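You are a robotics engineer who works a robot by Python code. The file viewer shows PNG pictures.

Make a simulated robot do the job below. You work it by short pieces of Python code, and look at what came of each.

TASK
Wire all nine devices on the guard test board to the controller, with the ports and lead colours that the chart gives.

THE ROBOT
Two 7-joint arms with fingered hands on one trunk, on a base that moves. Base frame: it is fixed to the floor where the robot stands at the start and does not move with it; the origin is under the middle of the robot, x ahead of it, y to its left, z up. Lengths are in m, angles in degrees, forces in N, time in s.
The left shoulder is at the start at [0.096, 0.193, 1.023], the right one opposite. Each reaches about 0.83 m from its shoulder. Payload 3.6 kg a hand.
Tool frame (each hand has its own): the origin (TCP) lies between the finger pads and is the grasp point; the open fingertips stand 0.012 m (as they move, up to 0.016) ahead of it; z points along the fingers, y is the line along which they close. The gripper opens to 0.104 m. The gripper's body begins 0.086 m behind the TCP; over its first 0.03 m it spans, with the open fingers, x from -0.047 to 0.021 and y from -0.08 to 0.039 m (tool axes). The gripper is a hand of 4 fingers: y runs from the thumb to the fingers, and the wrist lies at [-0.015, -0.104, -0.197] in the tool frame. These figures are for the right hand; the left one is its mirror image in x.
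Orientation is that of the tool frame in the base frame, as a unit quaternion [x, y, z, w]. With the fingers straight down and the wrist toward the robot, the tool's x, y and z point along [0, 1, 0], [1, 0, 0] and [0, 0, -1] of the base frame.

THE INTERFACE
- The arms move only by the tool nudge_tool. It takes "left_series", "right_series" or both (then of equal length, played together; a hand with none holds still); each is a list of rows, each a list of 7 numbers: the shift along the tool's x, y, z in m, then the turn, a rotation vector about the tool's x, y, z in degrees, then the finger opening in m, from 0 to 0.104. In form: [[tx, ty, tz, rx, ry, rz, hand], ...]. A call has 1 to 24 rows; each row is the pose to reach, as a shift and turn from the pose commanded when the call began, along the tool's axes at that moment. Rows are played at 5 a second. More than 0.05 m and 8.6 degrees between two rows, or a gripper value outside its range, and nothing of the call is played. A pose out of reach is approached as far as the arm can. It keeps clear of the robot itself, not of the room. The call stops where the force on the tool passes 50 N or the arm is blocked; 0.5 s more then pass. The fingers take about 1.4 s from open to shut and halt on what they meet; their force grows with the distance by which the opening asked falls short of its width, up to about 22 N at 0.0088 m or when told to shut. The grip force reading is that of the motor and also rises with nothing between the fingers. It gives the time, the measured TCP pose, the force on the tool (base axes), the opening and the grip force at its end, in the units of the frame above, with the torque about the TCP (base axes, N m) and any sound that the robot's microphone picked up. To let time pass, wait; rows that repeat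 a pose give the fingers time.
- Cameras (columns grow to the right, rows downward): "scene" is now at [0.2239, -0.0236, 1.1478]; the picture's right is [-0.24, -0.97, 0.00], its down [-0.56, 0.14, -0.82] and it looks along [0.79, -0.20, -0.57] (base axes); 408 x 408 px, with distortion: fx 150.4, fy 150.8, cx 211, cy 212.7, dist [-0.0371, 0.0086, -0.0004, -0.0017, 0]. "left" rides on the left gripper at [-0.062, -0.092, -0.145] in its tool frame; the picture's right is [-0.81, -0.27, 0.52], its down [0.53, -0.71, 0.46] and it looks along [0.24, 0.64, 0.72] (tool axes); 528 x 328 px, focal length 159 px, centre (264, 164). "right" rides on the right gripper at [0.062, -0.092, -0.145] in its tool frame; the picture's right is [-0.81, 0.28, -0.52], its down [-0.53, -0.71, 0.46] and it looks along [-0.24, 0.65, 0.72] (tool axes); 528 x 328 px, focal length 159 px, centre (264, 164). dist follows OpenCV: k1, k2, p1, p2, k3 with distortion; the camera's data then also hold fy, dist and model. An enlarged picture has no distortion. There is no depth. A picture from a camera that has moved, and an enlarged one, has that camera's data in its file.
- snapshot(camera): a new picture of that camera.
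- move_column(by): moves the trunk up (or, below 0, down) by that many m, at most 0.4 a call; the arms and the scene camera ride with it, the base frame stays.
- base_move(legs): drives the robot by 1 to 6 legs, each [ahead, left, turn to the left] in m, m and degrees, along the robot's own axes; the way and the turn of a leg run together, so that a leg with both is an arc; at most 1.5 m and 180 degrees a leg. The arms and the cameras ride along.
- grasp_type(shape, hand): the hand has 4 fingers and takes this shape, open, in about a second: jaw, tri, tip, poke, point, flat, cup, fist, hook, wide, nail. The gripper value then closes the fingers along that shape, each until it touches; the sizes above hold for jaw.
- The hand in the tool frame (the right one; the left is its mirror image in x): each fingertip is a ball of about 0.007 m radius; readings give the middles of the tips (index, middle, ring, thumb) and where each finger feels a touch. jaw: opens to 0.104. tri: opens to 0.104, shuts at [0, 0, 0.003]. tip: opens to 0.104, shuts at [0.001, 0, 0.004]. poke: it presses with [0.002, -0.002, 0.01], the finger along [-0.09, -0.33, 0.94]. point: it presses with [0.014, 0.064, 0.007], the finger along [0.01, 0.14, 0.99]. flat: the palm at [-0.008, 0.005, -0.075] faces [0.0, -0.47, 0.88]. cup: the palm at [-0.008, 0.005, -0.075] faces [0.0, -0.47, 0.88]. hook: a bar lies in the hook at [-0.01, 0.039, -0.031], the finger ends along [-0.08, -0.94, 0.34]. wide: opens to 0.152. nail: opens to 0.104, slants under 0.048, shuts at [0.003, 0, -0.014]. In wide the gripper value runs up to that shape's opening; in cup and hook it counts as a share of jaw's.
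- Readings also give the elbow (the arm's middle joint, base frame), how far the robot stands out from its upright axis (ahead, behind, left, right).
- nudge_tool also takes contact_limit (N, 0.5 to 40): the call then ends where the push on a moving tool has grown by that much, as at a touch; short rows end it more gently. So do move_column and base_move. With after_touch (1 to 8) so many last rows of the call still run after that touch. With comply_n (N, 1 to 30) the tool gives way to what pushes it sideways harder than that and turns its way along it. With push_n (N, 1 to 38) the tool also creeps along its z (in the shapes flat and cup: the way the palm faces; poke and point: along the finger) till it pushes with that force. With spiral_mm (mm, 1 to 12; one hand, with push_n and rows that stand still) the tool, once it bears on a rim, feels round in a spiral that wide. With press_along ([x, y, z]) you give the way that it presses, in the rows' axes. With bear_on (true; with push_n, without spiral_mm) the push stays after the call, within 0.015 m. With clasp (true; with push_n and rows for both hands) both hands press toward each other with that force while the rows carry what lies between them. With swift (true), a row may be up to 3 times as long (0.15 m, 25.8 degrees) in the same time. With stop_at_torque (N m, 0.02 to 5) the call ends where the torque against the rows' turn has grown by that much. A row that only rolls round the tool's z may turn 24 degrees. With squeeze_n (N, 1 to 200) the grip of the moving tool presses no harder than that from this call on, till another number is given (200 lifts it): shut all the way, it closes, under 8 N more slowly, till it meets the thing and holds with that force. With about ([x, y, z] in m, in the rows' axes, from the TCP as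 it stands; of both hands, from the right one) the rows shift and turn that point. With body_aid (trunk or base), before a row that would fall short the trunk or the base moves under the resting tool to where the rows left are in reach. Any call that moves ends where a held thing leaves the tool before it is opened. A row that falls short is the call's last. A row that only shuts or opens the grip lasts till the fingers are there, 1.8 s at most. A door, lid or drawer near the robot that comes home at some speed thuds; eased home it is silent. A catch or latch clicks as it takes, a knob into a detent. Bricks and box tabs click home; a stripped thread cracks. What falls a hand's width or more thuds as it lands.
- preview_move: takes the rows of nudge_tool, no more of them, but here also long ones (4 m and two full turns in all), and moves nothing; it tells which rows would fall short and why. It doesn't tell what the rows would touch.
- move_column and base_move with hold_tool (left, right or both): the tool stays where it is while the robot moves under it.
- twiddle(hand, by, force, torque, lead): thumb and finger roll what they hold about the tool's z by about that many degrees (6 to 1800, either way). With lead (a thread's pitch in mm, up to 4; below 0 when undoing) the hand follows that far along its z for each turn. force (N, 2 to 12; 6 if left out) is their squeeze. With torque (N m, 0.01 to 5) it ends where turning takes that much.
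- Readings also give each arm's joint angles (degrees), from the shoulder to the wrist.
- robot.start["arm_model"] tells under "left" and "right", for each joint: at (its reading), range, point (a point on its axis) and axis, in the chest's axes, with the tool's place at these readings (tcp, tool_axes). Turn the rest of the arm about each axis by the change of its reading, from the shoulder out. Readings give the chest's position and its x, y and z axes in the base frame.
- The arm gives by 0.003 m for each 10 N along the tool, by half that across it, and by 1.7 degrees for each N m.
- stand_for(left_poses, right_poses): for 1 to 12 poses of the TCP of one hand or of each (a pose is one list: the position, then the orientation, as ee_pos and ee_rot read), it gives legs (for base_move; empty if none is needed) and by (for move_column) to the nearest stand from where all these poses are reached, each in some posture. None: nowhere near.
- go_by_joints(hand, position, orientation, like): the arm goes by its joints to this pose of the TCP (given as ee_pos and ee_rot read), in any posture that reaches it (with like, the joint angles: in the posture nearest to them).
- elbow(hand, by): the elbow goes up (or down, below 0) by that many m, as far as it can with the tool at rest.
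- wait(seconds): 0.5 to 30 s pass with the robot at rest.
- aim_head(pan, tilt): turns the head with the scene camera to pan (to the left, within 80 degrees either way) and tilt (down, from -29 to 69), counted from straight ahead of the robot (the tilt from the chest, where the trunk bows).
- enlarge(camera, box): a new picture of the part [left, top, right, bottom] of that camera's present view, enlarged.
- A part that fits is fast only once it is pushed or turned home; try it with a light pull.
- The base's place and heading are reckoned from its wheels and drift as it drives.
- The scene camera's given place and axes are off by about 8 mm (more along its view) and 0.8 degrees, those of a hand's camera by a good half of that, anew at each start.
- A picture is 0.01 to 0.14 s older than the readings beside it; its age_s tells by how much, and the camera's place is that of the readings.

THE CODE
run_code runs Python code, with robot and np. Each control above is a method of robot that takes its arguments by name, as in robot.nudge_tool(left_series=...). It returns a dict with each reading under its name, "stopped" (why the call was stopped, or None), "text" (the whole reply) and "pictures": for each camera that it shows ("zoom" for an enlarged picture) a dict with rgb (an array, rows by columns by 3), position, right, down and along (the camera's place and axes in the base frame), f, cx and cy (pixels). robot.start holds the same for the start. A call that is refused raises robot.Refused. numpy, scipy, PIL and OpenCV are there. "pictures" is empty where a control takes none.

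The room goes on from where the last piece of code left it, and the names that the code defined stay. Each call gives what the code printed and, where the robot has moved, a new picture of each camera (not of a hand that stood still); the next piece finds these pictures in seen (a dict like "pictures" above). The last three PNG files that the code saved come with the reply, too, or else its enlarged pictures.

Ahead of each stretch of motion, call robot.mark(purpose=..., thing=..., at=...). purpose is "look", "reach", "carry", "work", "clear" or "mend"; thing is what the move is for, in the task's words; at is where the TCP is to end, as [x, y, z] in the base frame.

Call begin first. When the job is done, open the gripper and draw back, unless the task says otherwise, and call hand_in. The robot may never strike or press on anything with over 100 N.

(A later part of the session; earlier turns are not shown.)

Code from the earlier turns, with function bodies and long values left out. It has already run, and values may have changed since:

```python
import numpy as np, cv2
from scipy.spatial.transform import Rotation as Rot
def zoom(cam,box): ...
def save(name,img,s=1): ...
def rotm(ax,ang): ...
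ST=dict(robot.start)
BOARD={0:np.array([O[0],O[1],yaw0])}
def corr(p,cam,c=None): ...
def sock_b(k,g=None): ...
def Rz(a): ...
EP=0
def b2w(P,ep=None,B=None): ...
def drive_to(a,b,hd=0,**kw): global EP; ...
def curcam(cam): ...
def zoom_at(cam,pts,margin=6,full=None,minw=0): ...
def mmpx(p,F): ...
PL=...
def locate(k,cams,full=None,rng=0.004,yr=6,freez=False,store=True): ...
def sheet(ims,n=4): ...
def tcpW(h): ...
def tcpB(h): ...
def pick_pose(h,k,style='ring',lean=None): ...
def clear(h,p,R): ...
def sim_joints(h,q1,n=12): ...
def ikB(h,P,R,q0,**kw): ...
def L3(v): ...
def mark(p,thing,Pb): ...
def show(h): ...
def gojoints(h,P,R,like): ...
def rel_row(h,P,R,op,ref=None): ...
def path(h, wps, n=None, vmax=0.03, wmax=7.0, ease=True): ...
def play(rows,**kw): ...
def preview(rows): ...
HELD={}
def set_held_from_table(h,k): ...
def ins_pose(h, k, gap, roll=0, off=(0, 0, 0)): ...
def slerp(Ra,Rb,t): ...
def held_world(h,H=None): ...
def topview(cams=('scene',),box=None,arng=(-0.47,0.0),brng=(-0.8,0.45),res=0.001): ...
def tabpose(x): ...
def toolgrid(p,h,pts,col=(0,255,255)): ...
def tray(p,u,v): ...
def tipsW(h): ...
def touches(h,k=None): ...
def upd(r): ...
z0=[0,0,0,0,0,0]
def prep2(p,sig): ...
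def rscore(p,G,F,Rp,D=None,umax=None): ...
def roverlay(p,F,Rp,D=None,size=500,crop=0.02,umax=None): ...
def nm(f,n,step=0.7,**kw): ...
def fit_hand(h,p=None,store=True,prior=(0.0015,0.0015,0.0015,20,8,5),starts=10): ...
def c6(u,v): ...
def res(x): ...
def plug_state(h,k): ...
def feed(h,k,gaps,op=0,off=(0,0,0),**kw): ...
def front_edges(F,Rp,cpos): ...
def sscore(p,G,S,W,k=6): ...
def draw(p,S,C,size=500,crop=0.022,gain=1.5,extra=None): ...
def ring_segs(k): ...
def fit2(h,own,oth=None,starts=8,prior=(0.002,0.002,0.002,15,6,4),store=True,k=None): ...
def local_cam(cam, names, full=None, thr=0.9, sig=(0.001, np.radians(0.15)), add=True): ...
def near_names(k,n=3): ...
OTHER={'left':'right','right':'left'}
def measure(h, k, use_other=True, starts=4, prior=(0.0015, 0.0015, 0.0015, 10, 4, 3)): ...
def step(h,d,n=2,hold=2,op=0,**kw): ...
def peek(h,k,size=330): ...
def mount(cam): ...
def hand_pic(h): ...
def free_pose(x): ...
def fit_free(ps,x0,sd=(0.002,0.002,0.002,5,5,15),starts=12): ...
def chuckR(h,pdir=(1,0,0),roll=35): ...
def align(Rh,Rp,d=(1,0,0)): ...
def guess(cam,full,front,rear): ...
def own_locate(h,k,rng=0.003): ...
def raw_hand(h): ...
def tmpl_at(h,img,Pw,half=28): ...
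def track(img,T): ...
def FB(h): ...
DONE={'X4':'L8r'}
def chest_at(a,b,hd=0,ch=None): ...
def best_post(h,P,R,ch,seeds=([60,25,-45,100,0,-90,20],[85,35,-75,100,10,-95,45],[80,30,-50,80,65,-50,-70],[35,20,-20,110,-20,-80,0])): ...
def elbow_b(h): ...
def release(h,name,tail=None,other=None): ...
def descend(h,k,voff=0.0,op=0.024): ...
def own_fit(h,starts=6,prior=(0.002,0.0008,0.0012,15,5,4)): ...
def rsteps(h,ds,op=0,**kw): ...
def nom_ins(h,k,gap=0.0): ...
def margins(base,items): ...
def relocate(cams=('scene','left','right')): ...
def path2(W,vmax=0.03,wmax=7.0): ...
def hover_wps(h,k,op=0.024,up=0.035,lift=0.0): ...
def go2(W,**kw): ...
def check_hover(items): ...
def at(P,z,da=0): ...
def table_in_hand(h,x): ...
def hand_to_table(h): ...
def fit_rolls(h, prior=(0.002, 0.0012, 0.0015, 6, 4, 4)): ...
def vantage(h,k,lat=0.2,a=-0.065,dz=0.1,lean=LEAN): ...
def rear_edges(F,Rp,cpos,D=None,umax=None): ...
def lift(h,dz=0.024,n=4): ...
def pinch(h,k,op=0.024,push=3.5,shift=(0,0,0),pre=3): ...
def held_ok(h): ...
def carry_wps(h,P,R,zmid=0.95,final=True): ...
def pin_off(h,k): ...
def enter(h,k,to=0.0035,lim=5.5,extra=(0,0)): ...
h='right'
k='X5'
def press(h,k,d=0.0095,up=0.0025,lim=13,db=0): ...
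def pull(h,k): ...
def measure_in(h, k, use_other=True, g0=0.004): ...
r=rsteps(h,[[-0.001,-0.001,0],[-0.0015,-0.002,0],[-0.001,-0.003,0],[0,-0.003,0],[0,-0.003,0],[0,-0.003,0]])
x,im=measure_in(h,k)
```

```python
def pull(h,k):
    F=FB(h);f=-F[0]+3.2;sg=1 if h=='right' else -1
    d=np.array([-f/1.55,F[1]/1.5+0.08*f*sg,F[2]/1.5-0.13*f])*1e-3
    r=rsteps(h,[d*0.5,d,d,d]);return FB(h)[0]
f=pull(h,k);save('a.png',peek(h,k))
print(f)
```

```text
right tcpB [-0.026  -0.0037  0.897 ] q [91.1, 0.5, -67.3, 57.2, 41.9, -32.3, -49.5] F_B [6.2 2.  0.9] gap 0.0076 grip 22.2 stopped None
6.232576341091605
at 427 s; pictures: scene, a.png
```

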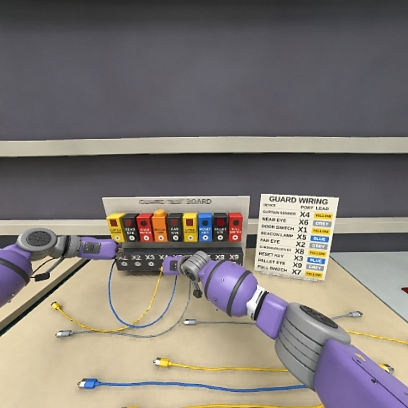

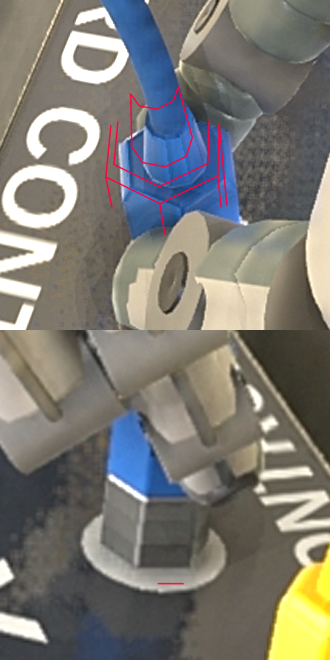

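```python
def pull(h,k):
    F=FB(h);f=-F[0]+3.2;sg=1 if h=='right' else -1
    d=np.array([-f/1.8,F[1]/1.5+0.08*f*sg,F[2]/1.5-0.13*f])*1e-3
    r=rsteps(h,[d*0.5,d,d,d]);return FB(h)[0]
def release(h,name):
    p0,R0=tcpB(h);mark('clear',name,p0+[-0.035,0,0.035]);F=FB(h);e=np.array([F[0]/1.8,F[1]/1.5,F[2]/1.5])*1e-3*0.8;p1=p0+e
    rows=[rel_row(h,p1,R0,0.018),rel_row(h,p1,R0,0.03),rel_row(h,p1+[-0.0015,0,0.002],R0,0.03),rel_row(h,p1+[-0.007,0,0.009],R0,0.03),rel_row(h,p1+[-0.019,0,0.021],R0,0.03),rel_row(h,p1+[-0.035,0,0.035],R0,0.03)]
    return play({h:rows})
release('right','blue lead, plug in X5');DONE['X5']='L5r'
b=fit_rolls('left');save('b.png',b)
h='left';k='BL';P,R=ins_pose(h,k,0.017);pl,Rl=tcpB(h);Pv,Rv=vantage('right','BL',lat=0.21,a=-0.07,dz=0.02);pr,Rr=tcpB('right')
mark('carry','blue lead, plug to the beacon lamp',ins_pose(h,k,0)[0])
W={'left':[(P+[-0.025,0.02,0.0],R,0),(P,R,0)],'right':[(pr+(Pv-pr)*[1,0.6,0.6]+[-0.01,0,0],slerp(Rr,Rv,0.6),0.03),(Pv,Rv,0.03)]}
r=go2(W,vmax=0.022,wmax=5)
if r and not r['stopped']:
    touches(h);im=measure(h,k);save('a.png',im)
```

```text
right tcpB [-0.0624 -0.0014  0.9346] q [90.2, 4.8, -65.3, 73.0, 34.8, -42.7, -40.5] F_B [0.  0.2 0.1] gap 0.0325 grip 0.1 stopped None
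   roll start 0 score 0.502 F [11.  -2.5 20.1] axis [0.644 0.012 0.765] roll -11
   roll start 12 score 0.529 F [11.2 -2.  20.9] axis [0.642 0.013 0.767] roll -16
   roll start -12 score 0.444 F [10.  -0.4 19.4] axis [0.629 0.078 0.773] roll -0
left tcpB [-0.0382  0.0581  1.0261] q [91.8, 44.5, -46.8, 80.6, 87.3, -53.3, -85.9] F_B [-0.7 -0.1  0.3] gap 0.0071 grip 9.7 stopped None
right tcpB [-0.0695 -0.151   1.0402] q [97.1, 29.0, -58.6, 93.6, 57.6, -51.8, -49.6] F_B [ 0.9  0.3 -0.5] gap 0.0325 grip 0.1 stopped None
  elbow left [-0.4423  0.2501  1.0818] err [ 2.   0.2 -1.9]
  elbow right [-0.3875 -0.4664  1.0785] err [ 0.5 -1.1 -3. ]
   index tip(u,v,w) [-20.2 -12.3  -2.4] touch [-20.6  -8.1   0.9] tool [-0.001   0.0102  0.0045] [0.0003, 0.0052, 0.003]
   middle tip(u,v,w) [-63.5 -15.2  46.9] touch None tool [ 0.0082 -0.0014 -0.0594] None
   thumb tip(u,v,w) [-22.7  10.8   4.1] touch [-21.6   5.9   2.4] tool [-0.0026 -0.0138  0.0031] [-0.0021, -0.0086, 0.004]
   left {'RK': [-0.5, -0.2]} -> d [-0.1  0.2  0. ] [-0.02 -0.01 -0.01] res 0.02
   right {'BL': [-0.0, 0.7], 'RK': [0.3, 0.3]} -> d [-0.2  0.2 -0.2] [ 0.01 -0.06 -0.05] res 0.08
   fit [0.47 0.42] shift [ 4.6 -1.5 -1.5] roll,pitch,yaw [-4.  -3.4  1.4] pin tip moves [ 4.5 -0.7  0.4]
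   fit [0.47 0.42] shift [ 4.6 -1.5 -1.5] roll,pitch,yaw [-4.  -3.4  1.4] pin tip moves [ 4.5 -0.7  0.4]
   face gap 10.5 mm pin tip off (b,z) [-0.4 -1.3] axis (b,z) deg [2.3 3. ]
at 433 s; pictures: scene, right, left, b.png, a.png
```

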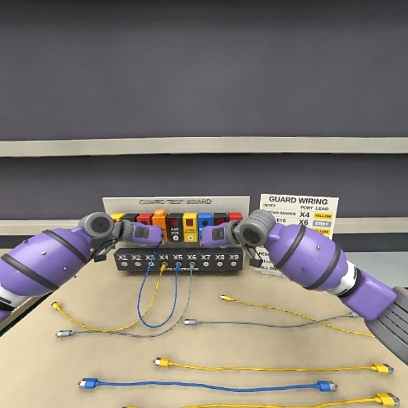

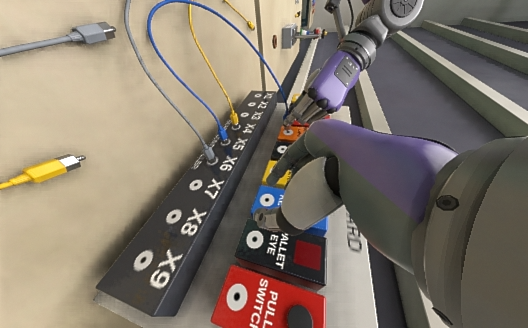

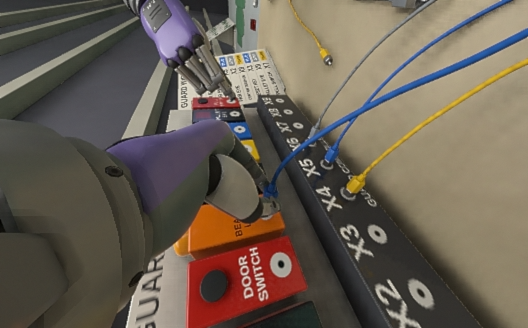

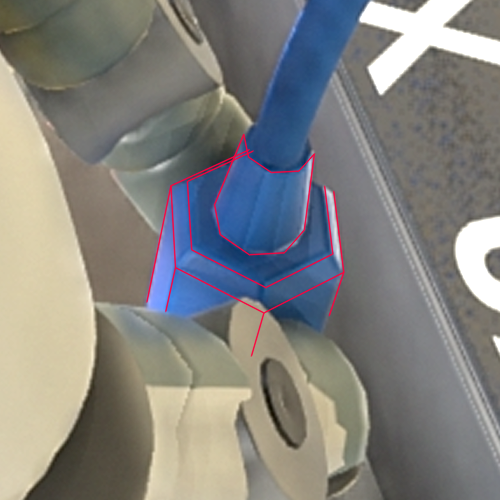

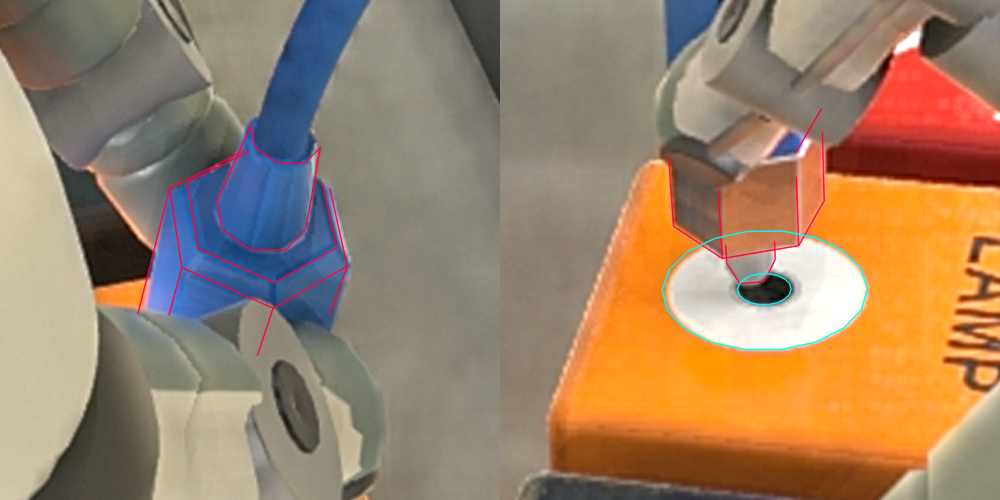

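```python
def enter(h,k,to=0.0035,lim=5.5,extra=(0,0),pre=1.5):
    g,o,u=pin_off(h,k);p,R=tcpB(h);F,Rp=HELD[h];sg=1 if h=='right' else -1;s=sock_b(k)
    want=np.array([1,sg*np.radians(pre),-np.radians(pre*0.7)]);want/=np.linalg.norm(want)
    ax=np.cross(u,want);an=np.arcsin(np.linalg.norm(ax));Rc=lambda f:Rot.from_rotvec(ax/max(1e-9,np.linalg.norm(ax))*an*f).as_matrix()
    tip=F+Rp[:,0]*0.008;T0=p+R@tip
    def pose(gap,f,dz=0):
        T=np.array([s[0]-gap+0.008,*(T0[1:]+(s[1:]+np.array(extra)-T0[1:])*f)])+[0,0,dz];Rn=Rc(f)@R
        return rel_row(h,T-Rn@tip,Rn,0)
    g1=min(g-0.0003,0.0115);rows=[pose((g+g1)/2,0.65),pose(g1,1)]
    n=int(np.ceil((g1-to)/0.0025))
    for i in range(1,n+1):
        gg=g1+(to-g1)*i/n;rows.append(pose(gg,1,0.25*max(0,0.007-gg)))
    rows.append(rows[-1])
    r=play({h:rows},contact_limit=lim);touches(h);plug_state(h,k);return r
mark('work','blue lead, press plug into the beacon lamp',ins_pose(h,k,0.0)[0])
enter(h,k);x,im=measure_in(h,k);save('a.png',im)
```

```text
left tcpB [-0.0323  0.0602  1.0317] q [95.9, 41.2, -46.4, 71.7, 92.6, -61.1, -92.4] F_B [-2.8  2.4  0.6] gap 0.0075 grip 13.6 stopped None
   index tip(u,v,w) [-27.2 -10.7  -4.6] touch [-27.7  -6.7  -1.8] tool [-0.0046  0.0114  0.005 ] [-0.0041, 0.0067, 0.0038]
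   middle tip(u,v,w) [-63.9 -15.2  49.3] touch None tool [ 0.0084 -0.002  -0.0576] None
   thumb tip(u,v,w) [-25.5  10.4   7.8] touch [-25.3   6.    5.4] tool [-0.0007 -0.0127  0.0028] [-0.001, -0.0077, 0.0036]
   face gap 5.0 mm pin tip off (b,z) [-0.6  1.5] axis (b,z) deg [-1.3 -1.3]
   left {'DS': [-0.4, -0.8], 'RK': [-2.3, -0.6]} -> d [-0.5  0.6  0.5] [-0.09  0.02  0.05] res 0.08
   right {'CS': [0.3, 0.6], 'RK': [0.3, 0.4]} -> d [-0.3  0.2 -0.1] [-0.   -0.04 -0.01] res 0.02
   in-hole fit 0.75 gap 6.9 yaw 0.8 pitch -6.9 roll -21 [-0.2  0.4]
   in-hole fit 0.75 gap 6.8 yaw 1.0 pitch -6.8 roll -21 [-0.1  0.5]
at 435 s; pictures: scene, left, a.png
```

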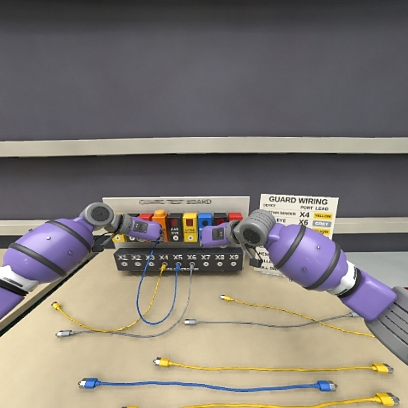

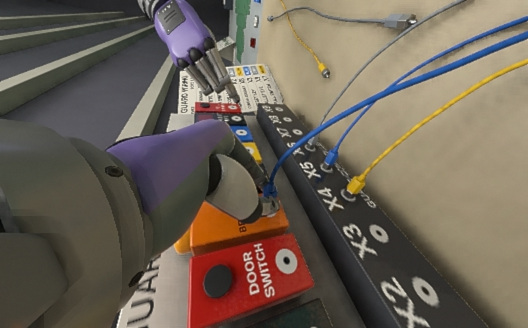

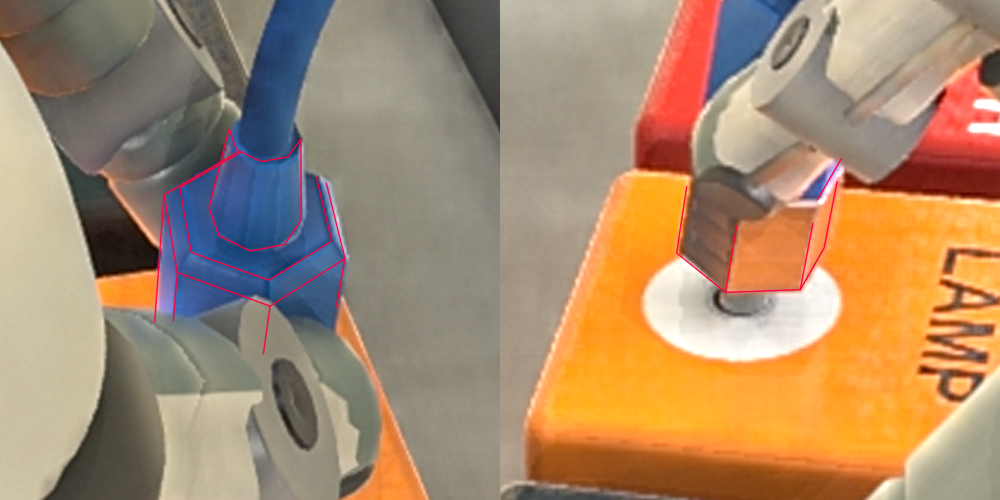

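```python
s=press(h,k,d=0.0055,up=-0.001,db=0.0015,lim=9)
x,im=measure_in(h,k);save('a.png',im)
```

```text
left tcpB [-0.0289  0.0599  1.0327] q [96.4, 40.4, -46.3, 70.0, 92.9, -61.7, -93.4] F_B [-10.6  -1.6   0. ] gap 0.0061 grip 22.5 stopped None
   index tip(u,v,w) [-25.  -11.   -2.7] touch [-25.6  -8.5   0.2] tool [-0.0017  0.011   0.0053] [-0.0008, 0.0077, 0.0036]
   middle tip(u,v,w) [-63.9 -15.2  49.3] touch None tool [ 0.0084 -0.002  -0.0576] None
   thumb tip(u,v,w) [-27.3  10.6   6.3] touch [-27.1   5.1   5.1] tool [-0.003  -0.0123  0.0026] [-0.0022, -0.0067, 0.0023]
   face gap 1.6 mm pin tip off (b,z) [-1.2  2.4] axis (b,z) deg [-1.7 -1.5]
   left {'DS': [-0.5, -0.9], 'RK': [-0.6, -0.8]} -> d [-0.6  0.4 -0.4] [-0.01 -0.02  0.05] res 0.04
   right {'CS': [0.7, -1.0], 'RK': [0.2, -0.4]} -> d [ 0.1  0.1 -0. ] [-0.02  0.06  0.05] res 0.06
   in-hole fit 0.78 gap 5.3 yaw 1.1 pitch -4.8 roll -22 [-0.2  0.5]
   in-hole fit 0.78 gap 5.3 yaw 1.1 pitch -4.8 roll -22 [-0.2  0.5]
at 436 s; pictures: scene, a.png
```

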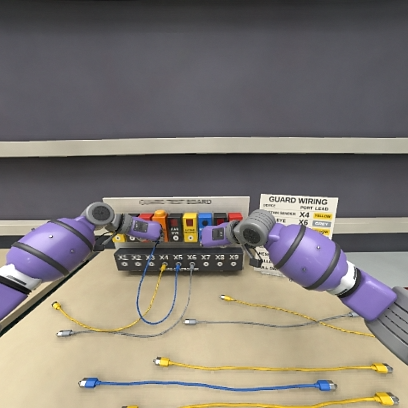

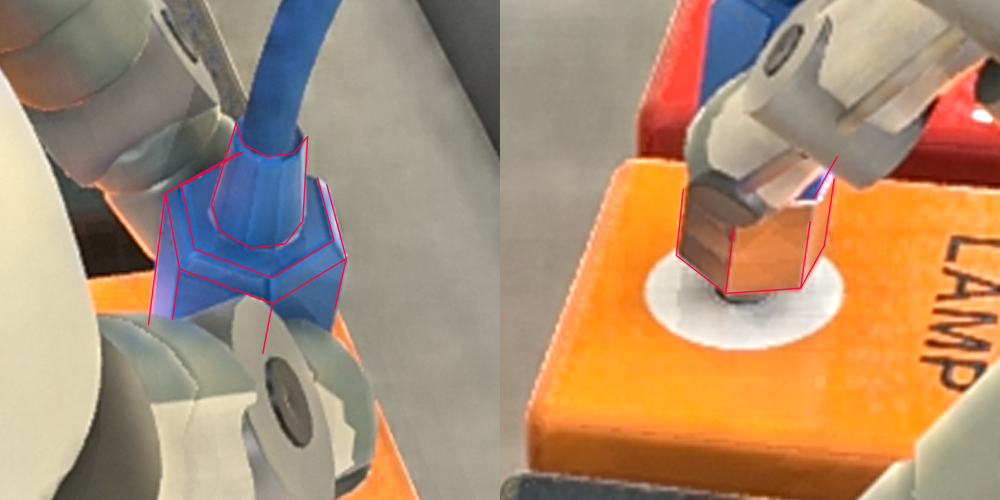

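```python
r=rsteps(h,[[0.0,0,-0.0015],[0.001,0,-0.0027],[0.0022,0,-0.003],[0.0032,0,-0.003],[0.0032,0,-0.003],[0.0032,0,-0.003]])
touches(h)
if 'snap' in r['text']: print('pull',pull(h,k))
x,im=measure_in(h,k);save('a.png',im)
```

```text
>>> heard: snap
left tcpB [-0.0264  0.0607  1.0297] q [96.4, 39.8, -46.2, 68.8, 93.0, -61.6, -94.4] F_B [-8.9 -2.5  0.7] gap 0.0054 grip 21.9 stopped None
   index tip(u,v,w) [-25.  -11.   -2.7] touch [-24.5  -8.7   0.1] tool [-0.0017  0.011   0.0053] [-0.0001, 0.0079, 0.0044]
   middle tip(u,v,w) [-63.9 -15.2  49.3] touch None tool [ 0.0084 -0.002  -0.0576] None
   thumb tip(u,v,w) [-27.3  10.6   6.3] touch [-26.7   5.1   5.3] tool [-0.003  -0.0123  0.0026] [-0.0018, -0.0068, 0.0024]
left tcpB [-0.0287  0.0607  1.0272] q [95.6, 40.6, -46.1, 70.9, 92.3, -60.8, -93.1] F_B [3.9 1.4 1.4] gap 0.0058 grip 18.9 stopped None
pull 3.887268748923399
   left {'RK': [-0.4, -0.1]} -> d [0.  0.1 0. ] [-0.02  0.   -0.  ] res 0.01
   right {'CS': [1.7, -0.4], 'RK': [0.5, 0.2]} -> d [-0.3  0.2  0. ] [-0.04  0.02  0.07] res 0.06
   in-hole fit 0.79 gap 0.7 yaw -0.7 pitch 2.7 roll -17 [0.1 0.3]
   in-hole fit 0.79 gap 0.7 yaw -0.6 pitch 2.7 roll -17 [0.1 0.3]
at 439 s; pictures: scene, left, a.png
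```

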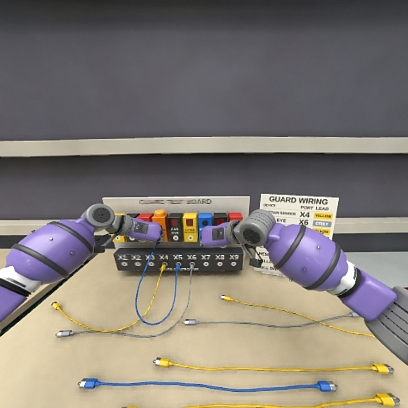

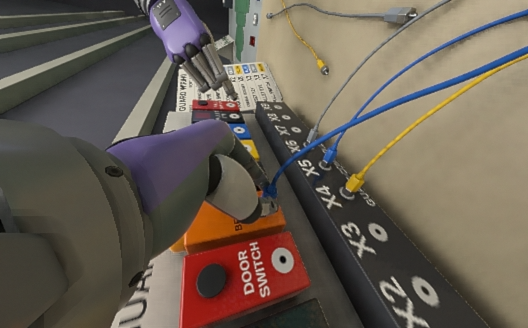

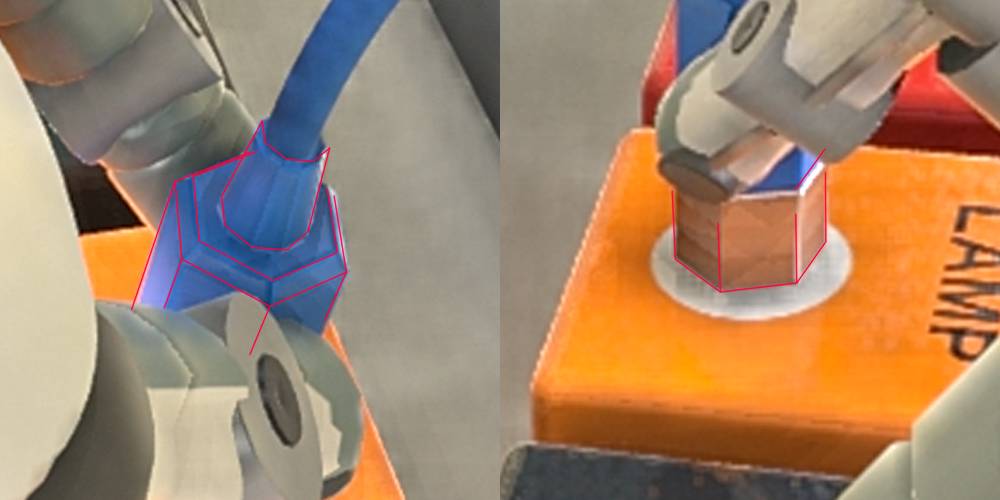

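```python
def release(h,name,back=0.035,up=0.035,side=0.0):
    p0,R0=tcpB(h);mark('clear',name,p0+[-back,side,up]);F=FB(h);e=np.array([F[0]/1.8,F[1]/1.5,F[2]/1.5])*1e-3*0.8;p1=p0+e
    ds=[[0,0,0],[0,0,0],[-0.0015,0,0.002],[-0.007,0,0.009],[-0.019,0,0.021]]
    if back>0.04: ds+=[[-(0.019+back)/2-0.002,side*0.4,(0.021+up)/2+0.003]]
    ds+=[[-back,side,up]]
    return play({h:[rel_row(h,p1+d,R0,0.018 if i==0 else 0.03) for i,d in enumerate(ds)]})
release('left','blue lead, plug in the beacon lamp',back=0.06,up=0.04);DONE['BL']='L5l'
full={c:curcam(c) for c in ('scene',)}
PL['L7r']=[-0.187,-0.655,-82];PL['L9r']=[-0.283,-0.752,-102]
save('b.png',topview(arng=(-0.40,0.02),brng=(-0.85,0.45),res=0.00125))
for base in [(-0.70,-0.37,0),(-0.72,-0.37,0),(-0.72,-0.39,0),(-0.73,-0.36,0),(-0.72,-0.35,-5)]:
    margins(base,[('left','L9l'),('left','X8'),('left','L7l'),('right','L7r'),('left','X9'),('right','PE')])
```

```text
left tcpB [-0.087   0.0619  1.0689] q [94.7, 50.6, -45.3, 89.1, 92.8, -61.7, -80.8] F_B [ 0.3 -0.1 -1.1] gap 0.0322 grip 0.2 stopped None
(-0.7, -0.37, 0) l L9l: m26 q4 96 q6 -89 ez 0.92 | l X8: m61 q4 83 q6 -25 ez 1.06 | l L7l: m30 q4 112 q6 -85 ez 0.86 | r L7r: m31 q4 113 q6 -83 ez 0.86 | l X9: m58 q4 86 q6 -21 ez 1.07 | r PE: m23 q4 67 q6 -40 ez 1.13
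(-0.72, -0.37, 0) l L9l: m28 q4 91 q6 -87 ez 0.93 | l X8: m66 q4 77 q6 -36 ez 1.03 | l L7l: m30 q4 108 q6 -85 ez 0.87 | r L7r: m33 q4 109 q6 -82 ez 0.87 | l X9: m64 q4 80 q6 -22 ez 1.07 | r PE: m21 q4 59 q6 -37 ez 1.14
(-0.72, -0.39, 0) l L9l: m30 q4 93 q6 -85 ez 0.93 | l X8: m66 q4 75 q6 -38 ez 1.02 | l L7l: m31 q4 108 q6 -84 ez 0.87 | r L7r: m32 q4 108 q6 -83 ez 0.87 | l X9: m65 q4 79 q6 -24 ez 1.06 | r PE: m17 q4 54 q6 -36 ez 1.14
(-0.73, -0.36, 0) l L9l: m29 q4 88 q6 -86 ez 0.94 | l X8: m65 q4 74 q6 -29 ez 1.05 | l L7l: m30 q4 105 q6 -85 ez 0.87 | r L7r: m34 q4 107 q6 -81 ez 0.87 | l X9: m63 q4 77 q6 -23 ez 1.07 | r PE: m21 q4 58 q6 -35 ez 1.14
(-0.72, -0.35, -5) l L9l: m26 q4 94 q6 -89 ez 0.92 | l X8: m61 q4 83 q6 -24 ez 1.07 | l L7l: m29 q4 111 q6 -86 ez 0.86 | r L7r: m34 q4 106 q6 -81 ez 0.87 | l X9: m59 q4 85 q6 -21 ez 1.07 | r PE: m16 q4 56 q6 -34 ez 1.14
at 441 s; pictures: scene, left, b.png
```

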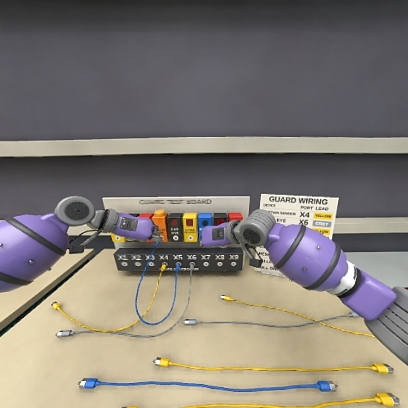

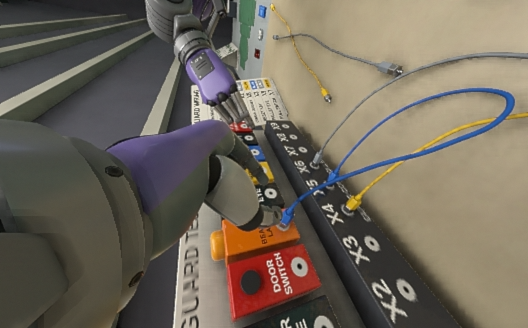

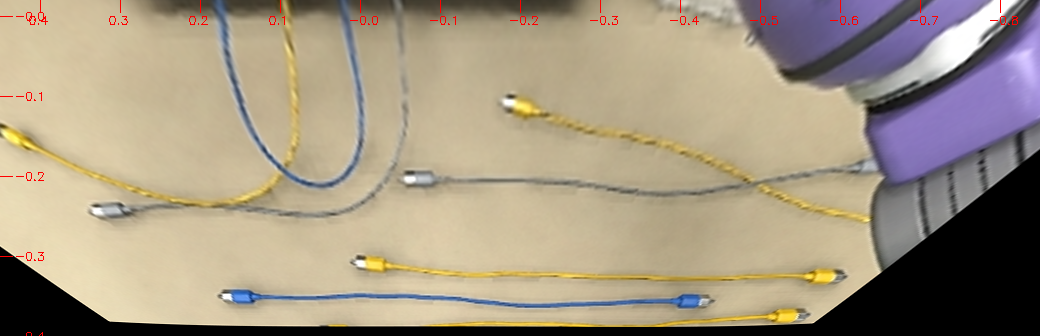

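```python
mark('reach','yellow lead, left plug (for X8)',pick_pose('left','L9l')[0])
r=drive_to(-0.73,-0.36,0);relocate()
full={c:curcam(c) for c in ('scene','left','right')}
IM=[]
for k,cs in [('L9l',['scene','left','right']),('L7l',['scene','left']),('L4l',['scene'])]:
    ims,x=locate(k,cs,full,rng=0.006);IM+=ims
save('a.png',sheet(IM,3))
save('b.png',topview(arng=(-0.40,0.02),brng=(-0.9,0.35),res=0.00125))
```

```text
drive [ 0.003 -0.209] 0.0 stopped None now [-0.7247 -0.3545  0.4011]
scene f 425.8 {'NE': 0.9, 'PE': 0.94, 'PS': 0.96, 'X1': 0.95, 'X2': 0.9, 'X3': 0.96, 'X7': 0.95, 'X8': 0.95, 'X9': 0.95} mean off [-0.  -1.5  1.2]
left f 314.0 {'CR': 0.98, 'RK': 0.97, 'X7': 0.98, 'X8': 0.98, 'X9': 0.98} mean off [-0.   0.6  0.9]
right f 482.6 {'CS': 0.92, 'NE': 0.91, 'FE': 0.97, 'CR': 0.98, 'RK': 0.98, 'PE': 0.98, 'X1': 0.94, 'X2': 0.95, 'X3': 0.96, 'X7': 0.97, 'X8': 0.97, 'X9': 0.97} mean off [-0.  -4.8  1.1]
robot [-0.7254 -0.3569  0.5703] board [ 1.1509  0.0616 -0.4376]
L9l [-0.1091 -0.1827 72.3564] score 0.62 moved [-0.8 -0.4]
L7l [-0.2053 -0.0586 91.0953] score 0.42 moved [ 0.1 -0.9]
L4l [-0.3088  0.0016 84.1957] score 0.64 moved [ 0.5 -0.8]
at 444 s; pictures: scene, right, left, a.png, b.png
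```

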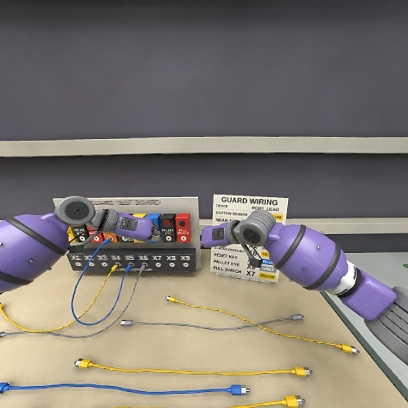

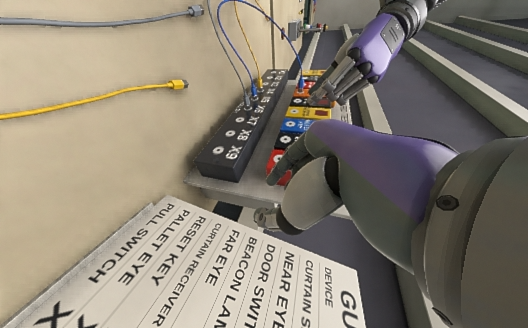

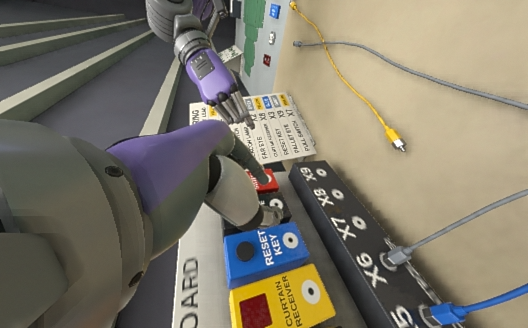

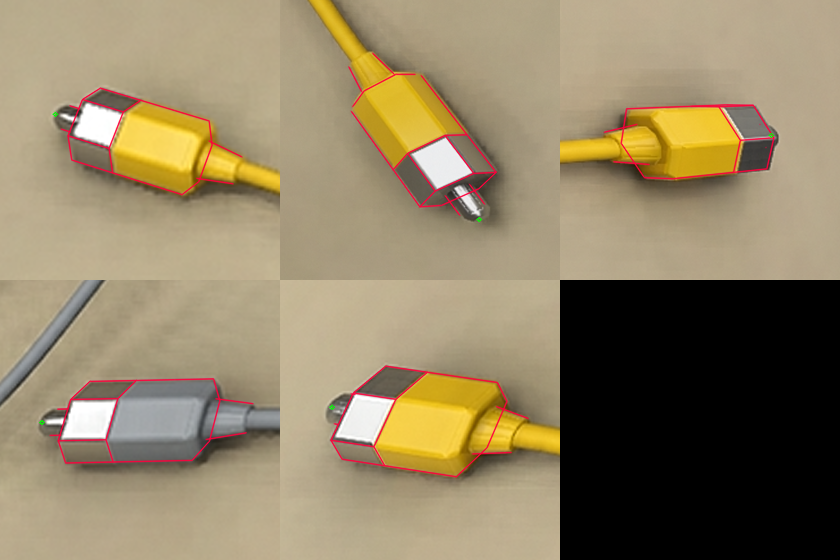

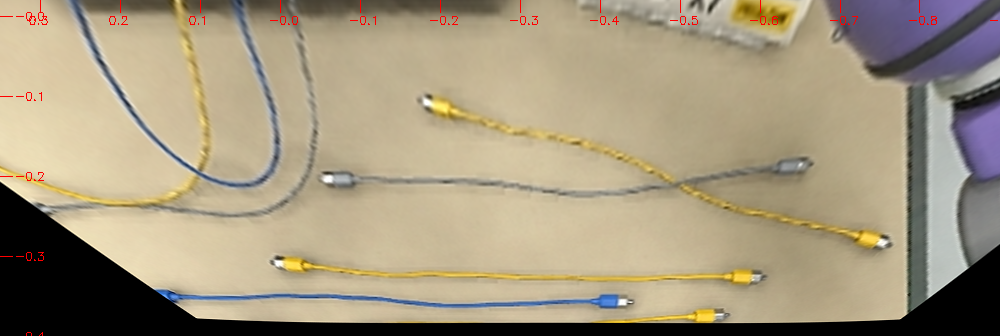

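```python
z=zoom_at('scene',[b2w([-0.21,-0.495,0.82])],margin=10);save('a.png',z['rgb'],2)
IM=[]
PL['L7r']=[-0.183,-0.660,-82];PL['L9r']=[-0.283,-0.756,-102]
for k,cs in [('L7r',['scene']),('L9r',['scene']),('L4r',['scene']),('L3r',['scene'])]:
    ims,x=locate(k,cs,full,rng=0.008);IM+=ims
save('b.png',sheet(IM,4))
```

```text
L7r [ -0.1873  -0.6567 -85.3053] score 0.38 moved [-4.3  3.3]
L9r [  -0.2852   -0.7555 -106.9374] score 0.63 moved [-2.2  0.5]
L4r [ -0.327   -0.5987 -91.7677] score 0.60 moved [-0.5 -0.6]
L3r [ -0.3571  -0.4336 -90.6198] score 0.58 moved [-0.3 -0.8]
at 444 s; pictures: a.png, b.png
```

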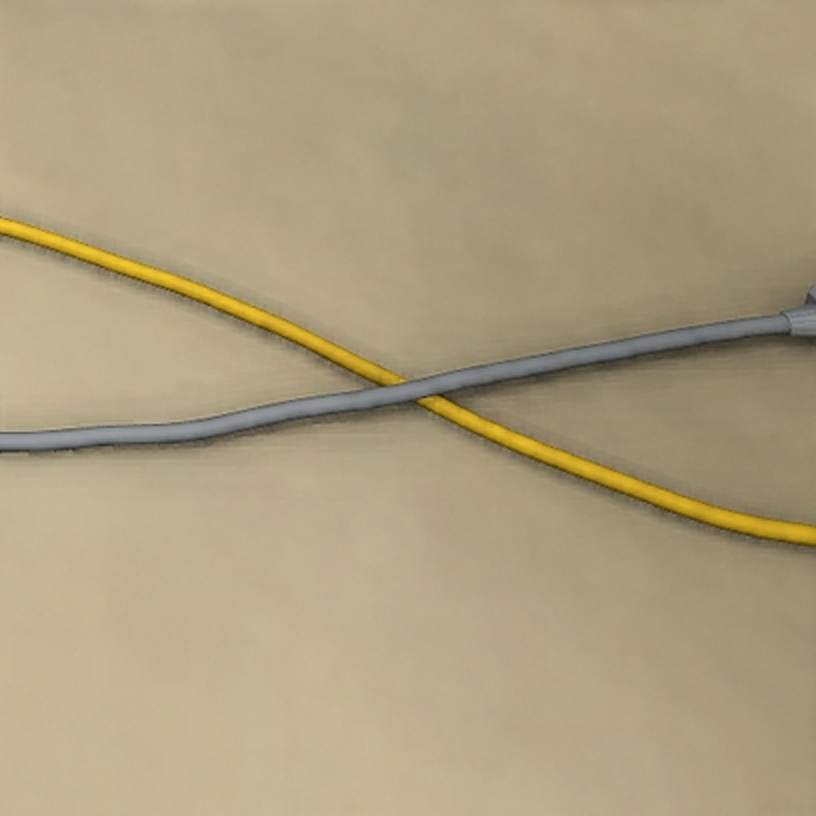

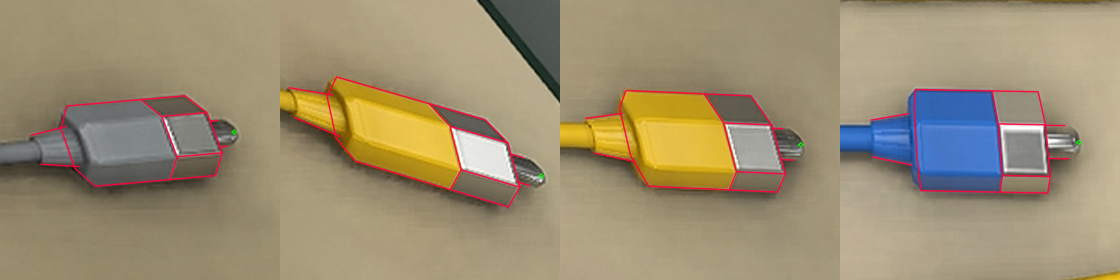

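```python
def descend(h,k,voff=0.0,op=0.024):
    Pg,Rg=pick_pose(h,k);Pg=Pg+Rg[:,1]*voff;Pg[2]=0.8305 if h=='right' else 0.8315;p0,R0=tcpB(h)
    rows=[]
    for t in [0.2,0.52,0.8,0.95,1.0]:
        s=min(1,t*1.9);P=p0+(Pg-p0)*s;P[2]=p0[2]+(Pg[2]-p0[2])*t;rows.append(rel_row(h,P,slerp(R0,Rg,s),op))
    return rows
def at_plug(h,k):
    # measures the plug between the open tips; gives the shift that puts the tips 22.5 mm behind its face
    HELD[h]=table_in_hand(h,PL[k]);im=fit2(h,hand_pic(h),None,starts=3,prior=(0.001,0.002,0.002,10,2,3));x,z,pt=hand_to_table(h)
    F,Rp=HELD[h];ft=np.array(ST[h+'_fingertips']);m=Rp.T@((ft[0]+ft[3])/2-F);print('   tips middle (u,v,w)',np.round(m*1e3,1),'plug',np.round(x,4),'z %.4f'%z)
    p,R=tcpB(h);PL[k]=x;sh=R@(Rp[:,0]*(-0.0225-m[0])-Rp[:,1]*m[1]*0.7);sh[2]=0
    return sh,im
h='left';k='L9l'
mark('reach','yellow lead, left plug (for X8)',pick_pose(h,k)[0])
r=go2({h:hover_wps(h,k,0.024,up=0.025)})
if r and not r['stopped']:
    play({h:descend(h,k)});touches(h,k);sh,im=at_plug(h,k);print(sh);save('a.png',im)
```

```text
left tcpB [-0.1166 -0.2084  0.8549] q [73.1, 18.9, -61.3, 91.2, -12.8, -90.9, 15.8] F_B [-0.2  0.1 -0.5] gap 0.0253 grip 0.0 stopped None
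  elbow left [-0.4358 -0.0882  0.964 ] err [ 0.6 -0.3 -0.6]
left tcpB [-0.119  -0.2079  0.8327] q [71.5, 18.6, -62.0, 88.7, -14.3, -88.3, 17.6] F_B [ 0.2  0.6 -0.4] gap 0.0253 grip 0.0 stopped None
   index tip(u,v,w) [-25.2 -17.3   6.5] touch None tool [0.0001 0.019  0.0022] None
   middle tip(u,v,w) [-58.7   4.8  42.8] touch None tool [ 0.0081 -0.0031 -0.0466] None
   thumb tip(u,v,w) [-24.1  21.8   6. ] touch None tool [ 0.0006 -0.0201  0.0034] None
   fit [0.59 0.  ] shift [0.8 0.4 0.8] roll,pitch,yaw [-3.2 -0.2 -1.2] pin tip moves [ 0.8 -0.2  0.9]
   fit [0.59 0.  ] shift [0.8 0.5 0.7] roll,pitch,yaw [-3.  -0.1 -1.2] pin tip moves [ 0.8 -0.2  0.8]
   tips middle (u,v,w) [-25.5   1.5   5.6] plug [-0.1088 -0.1819 71.1692] z 0.8258
[0.0019 0.0025 0.    ]
at 448 s; pictures: scene, left, a.png
```

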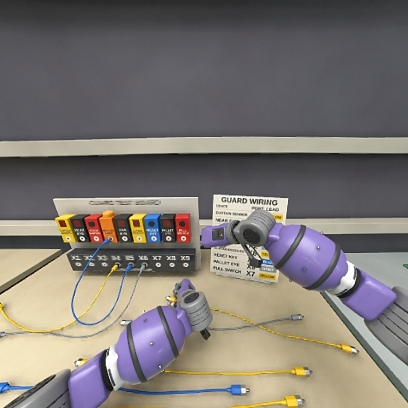

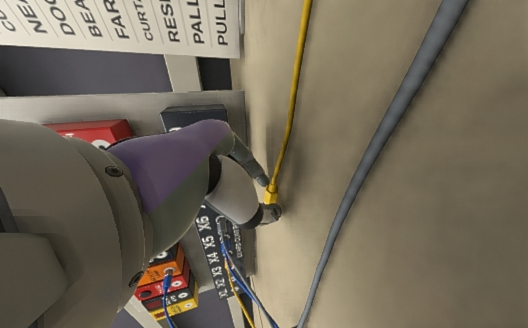

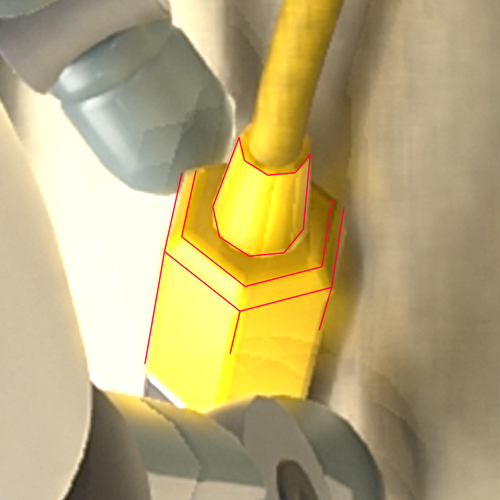

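```python
def take(h,k,sh,pre=5):
    pinch(h,k,shift=sh,pre=pre,push=4)
    if ST[h+'_grasp_force']<15:
        p,R=tcpB(h);play({h:[z0+[0.0]]*3},push_n=2.5,press_along=L3(R.T@np.array([0,0,-1.0])));touches(h)
    if ST[h+'_grasp_force']>15 and ST[h+'_finger_gap']>0.004:
        r=lift(h);im=fit_rolls(h);touches(h);return im
im=take(h,k,sh)
if im is not None: save('a.png',im)
```

```text
left tcpB [-0.1151 -0.2049  0.8305] q [71.4, 18.6, -62.0, 88.0, -14.6, -87.4, 18.0] F_B [-0.6  1.3  4.8] gap 0.0097 grip 21.9 stopped None
   index tip(u,v,w) [-20.9 -13.3   2.5] touch [-19.6 -11.7   2.7] tool [-0.0008  0.0118  0.004 ] [0.0002, 0.0102, 0.0049]
   middle tip(u,v,w) [-57.2   2.8  42.5] touch None tool [ 0.0086 -0.0047 -0.0491] None
   thumb tip(u,v,w) [-22.4  11.6   3.3] touch [-21.4   6.4   2.7] tool [-0.0006 -0.0131  0.0026] [-0.0006, -0.0079, 0.0037]
left tcpB [-0.1156 -0.2059  0.8528] q [72.6, 19.0, -60.7, 90.7, -13.2, -90.0, 15.5] F_B [-0.1 -0.7  0.4] gap 0.007 grip 10.1 stopped None
   roll start 0 score 0.579 F [ 8.6  0.7 20. ] axis [0.572 0.064 0.818] roll -3
   roll start 12 score 0.646 F [10.1 -1.  19.8] axis [0.602 0.014 0.798] roll -10
   roll start -12 score 0.547 F [ 9.6 -0.3 21.3] axis [0.583 0.017 0.812] roll 6
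   index tip(u,v,w) [-19.  -13.   -1.4] touch [-18.9  -9.3  -0.9] tool [-0.0008  0.0118  0.004 ] [-0.0008, 0.0081, 0.0042]
   middle tip(u,v,w) [-64.4  -7.1  45.5] touch None tool [ 0.0081 -0.0027 -0.0593] None
   thumb tip(u,v,w) [-20.3  11.4   3.8] touch [-19.3   7.    1. ] tool [-0.0006 -0.0131  0.0026] [-0.0016, -0.0083, 0.0046]
at 452 s; pictures: scene, left, a.png
```

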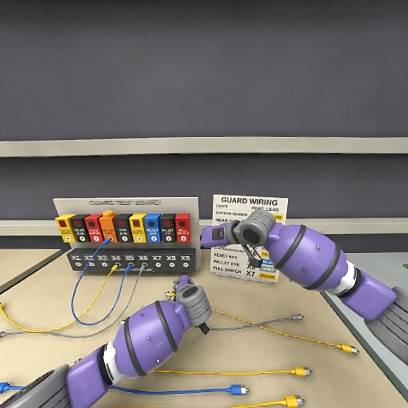

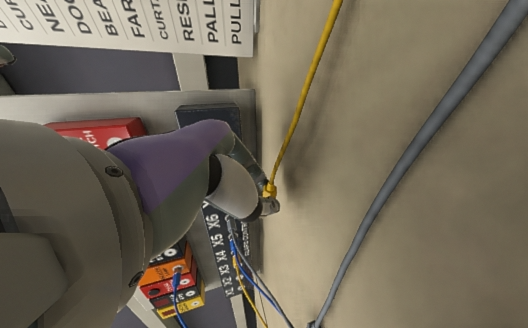

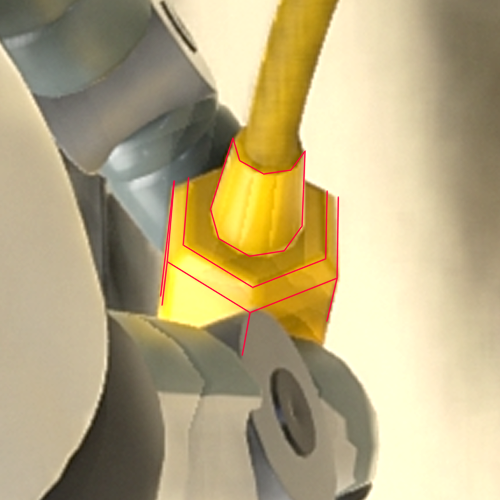

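```python
h='left';k='X8';P,R=ins_pose(h,k,0.020);p0,R0=tcpB(h)
mark('carry','yellow lead, plug to X8',ins_pose(h,k,0)[0])
Pv,Rv=vantage('right',k,lat=0.245,a=-0.085,dz=0.06)
W={h:[(np.array([-0.10,-0.19,0.893]),slerp(R0,R,0.6),0),(P+[-0.022,0,0.002],R,0),(P,R,0)],'right':[(Pv,Rv,0.03)]}
r=go2(W,vmax=0.02,wmax=6)
if r and not r['stopped']:
    touches(h);im=measure(h,k);save('a.png',im)
```

```text
left tcpB [-0.0426 -0.1812  0.8981] q [96.2, 47.9, -81.4, 81.1, 101.1, -21.3, -93.5] F_B [-0.5  0.9  0.9] gap 0.0089 grip 9.8 stopped None
right tcpB [-0.0847 -0.4268  0.9529] q [84.9, 40.7, -58.7, 99.4, 58.6, -41.0, -55.6] F_B [ 0.1  0.4 -0.3] gap 0.0325 grip 0.0 stopped None
  elbow left [-0.443   0.0489  1.0862] err [-0.7  0.4  1.2]
  elbow right [-0.4335 -0.732   1.0446] err [ 0.3 -1.6 -0.1]
   index tip(u,v,w) [-20.7 -13.1  -2. ] touch [-18.7  -9.8  -1. ] tool [-0.0023  0.012   0.003 ] [-0.0007, 0.0086, 0.0044]
   middle tip(u,v,w) [-64.6  -6.7  45.3] touch None tool [ 0.0077 -0.003  -0.0593] None
   thumb tip(u,v,w) [-20.3  11.4   3.8] touch [-19.6   6.6   1.9] tool [-0.0006 -0.0131  0.0026] [-0.0011, -0.0081, 0.0038]
   left {'X7': [0.1, 0.2]} -> d [ 0.2 -0.1  0. ] [ 0.01  0.01 -0.01] res 0.01
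   right {'X8': [0.9, -0.2], 'X9': [0.6, -0.2]} -> d [0.  0.2 0.1] [-0.04  0.    0.01] res 0.04
   fit [0.58 0.23] shift [-1.9  0.3 -0.9] roll,pitch,yaw [ 2.4 -1.  -1. ] pin tip moves [-1.9 -0.3 -0.4]
   fit [0.58 0.25] shift [-4.4  1.4 -0.3] roll,pitch,yaw [ 3.7  0.4 -1.7] pin tip moves [-4.4  0.4 -0.5]
   face gap 22.6 mm pin tip off (b,z) [-0.   0.8] axis (b,z) deg [-1.   0.9]
at 455 s; pictures: scene, right, left, a.png
```

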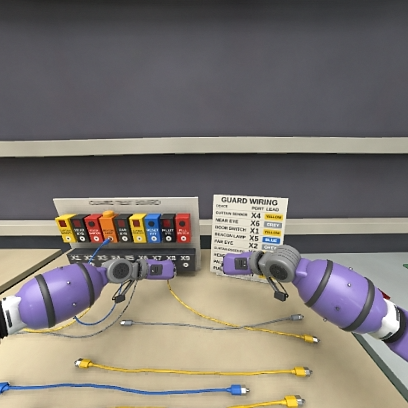

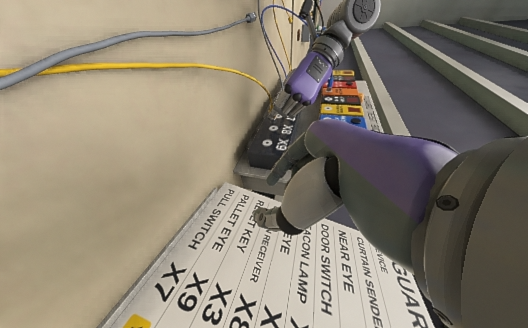

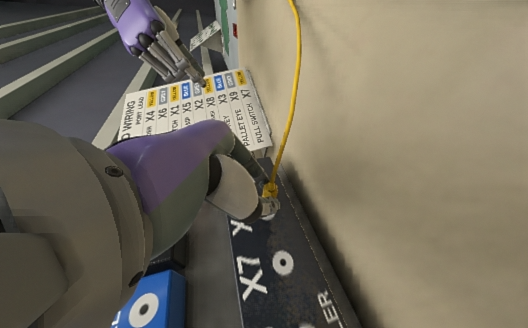

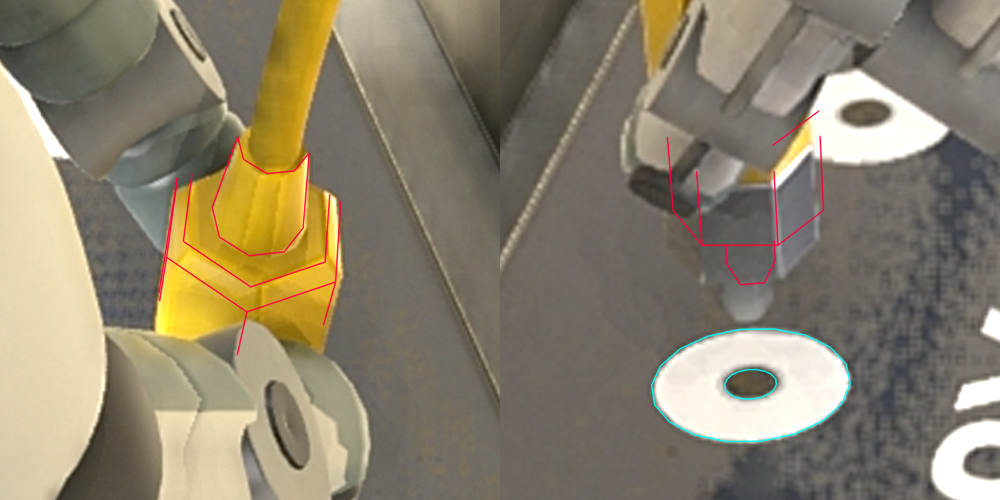

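```python
def fit3(h,own,oth,k=None,ax0=0.002,prior=(0.004,0.002,0.002,12,4,4),wo=1.6):
    P,R=tcpW(h);F0,Rp0=HELD[h];G0=F0-Rp0[:,0]*0.022;pr=np.array(prior);x00=np.array([ax0,0,0,0,0,0])
    def pose(x):
        Rp=Rp0@Rot.from_rotvec(np.radians([0,x[4],x[5]])).as_matrix()@rotm([1,0,0],np.radians(x[3]));return G0+Rp0@x[:3]+Rp[:,0]*0.022,Rp
    def parts(x,G):
        F,Rp=pose(x);Fw,Rw=P+R@F,R@Rp;S,W=front_edges(Fw,Rw,oth['position'])
        return sscore(own,G[0],*rear_edges(Fw,Rw,own['position'])),sscore(oth,G[1],S,W*12/W.sum(),k=2.5)
    cost=lambda x,G:-np.dot(parts(x,G),[1,wo])+0.004*np.sum(((x-x00)/pr)**2)
    Fw=P+R@F0;st=np.array([1e-3,1e-3,1e-3,5,3,3]);out=[]
    Gs=[[prep2(q,max(0.8,s*mmpx(q,Fw))) for q in (own,oth)] for s in (0.7,0.4,0.22)]
    ray_=Rp0.T@R.T@(Fw-R@Rp0[:,0]*0.035-own['position']);ray_/=ray_[0]
    g=np.arange(-0.002,0.0021,0.001);c=[]
    for i in ax0+np.arange(-0.004,0.0061,0.001):
        cc=[]
        for j in g:
            for l in g:
                for ro in (-8,0,8):
                    x=np.r_[ray_*i+[0,j,l],ro,0,0];cc.append((cost(x,Gs[0]),x))
        cc.sort(key=lambda t:t[0]);c.append(cc[0])
    c.sort(key=lambda t:t[0])
    for _,x in c[:6]:
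        for G in Gs: o=nm(lambda t:cost(x+t*st,G),6,0.6,maxfev=260);x=x+o.x*st
        out.append((o.fun,x))
    out.sort(key=lambda t:t[0])
    for c,x in out[:3]:
        F,Rp=pose(x);print('   fit',np.round(parts(x,Gs[-1]),2),'shift',np.round(x[:3]*1e3,1),'roll,pitch,yaw',np.round(x[3:],1),'pin tip moves',np.round(Rp0.T@(F+Rp[:,0]*0.01-F0-Rp0[:,0]*0.01)*1e3,1))
    F,Rp=pose(out[0][1]);Fw,Rw=P+R@F,R@Rp;HELD[h]=(F,Rp)
    return np.hstack([draw(own,rear_edges(Fw,Rw,own['position'])[0],Fw-Rw[:,0]*0.028),draw(oth,front_edges(Fw,Rw,oth['position'])[0],Fw+Rw[:,0]*0.005,crop=0.028,extra=None if k is None else ring_segs(k))])
def measure(h,k,ax0=0.002):
    F,Rp=held_world(h);ps=[]
    for cam in [h,OTHER[h]]:
        full=curcam(cam);c,n=local_cam(cam,[x for x in near_names(k) if x not in DONE],full)
        z=zoom(cam,[212,168,312,230] if h=='right' else [216,168,316,230]) if cam==h else zoom_at(cam,[F+Rp[:,0]*0.012,F-Rp[:,0]*0.02,b2w(sock_b(k))],margin=10,full=full)
        ps.append(corr(z,cam,c))
    im=fit3(h,ps[0],ps[1],k=k,ax0=ax0);plug_state(h,k);return im
import time;t0=time.time()
save('a.png',measure(h,k,ax0=0.004));print(time.time()-t0)
```

```text
left {'X7': [0.1, 0.2]} -> d [ 0.2 -0.1  0. ] [ 0.01  0.01 -0.01] res 0.01
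   right {'X8': [0.8, -0.1], 'X9': [0.5, -0.1]} -> d [-0.   0.1  0.1] [-0.04 -0.    0.01] res 0.05
   fit [0.56 0.36] shift [ 4.3 -1.9 -1.4] roll,pitch,yaw [-5.  -2.4  2.3] pin tip moves [ 4.2 -0.6 -0. ]
   fit [0.56 0.36] shift [ 4.3 -1.9 -1.3] roll,pitch,yaw [-5.  -2.4  2.3] pin tip moves [ 4.2 -0.6 -0. ]
   fit [0.56 0.36] shift [ 4.3 -1.9 -1.4] roll,pitch,yaw [-5.1 -2.4  2.4] pin tip moves [ 4.2 -0.6 -0. ]
   face gap 18.4 mm pin tip off (b,z) [-0.7  1. ] axis (b,z) deg [1.6 3. ]
17.111186265945435
at 455 s; pictures: a.png
```

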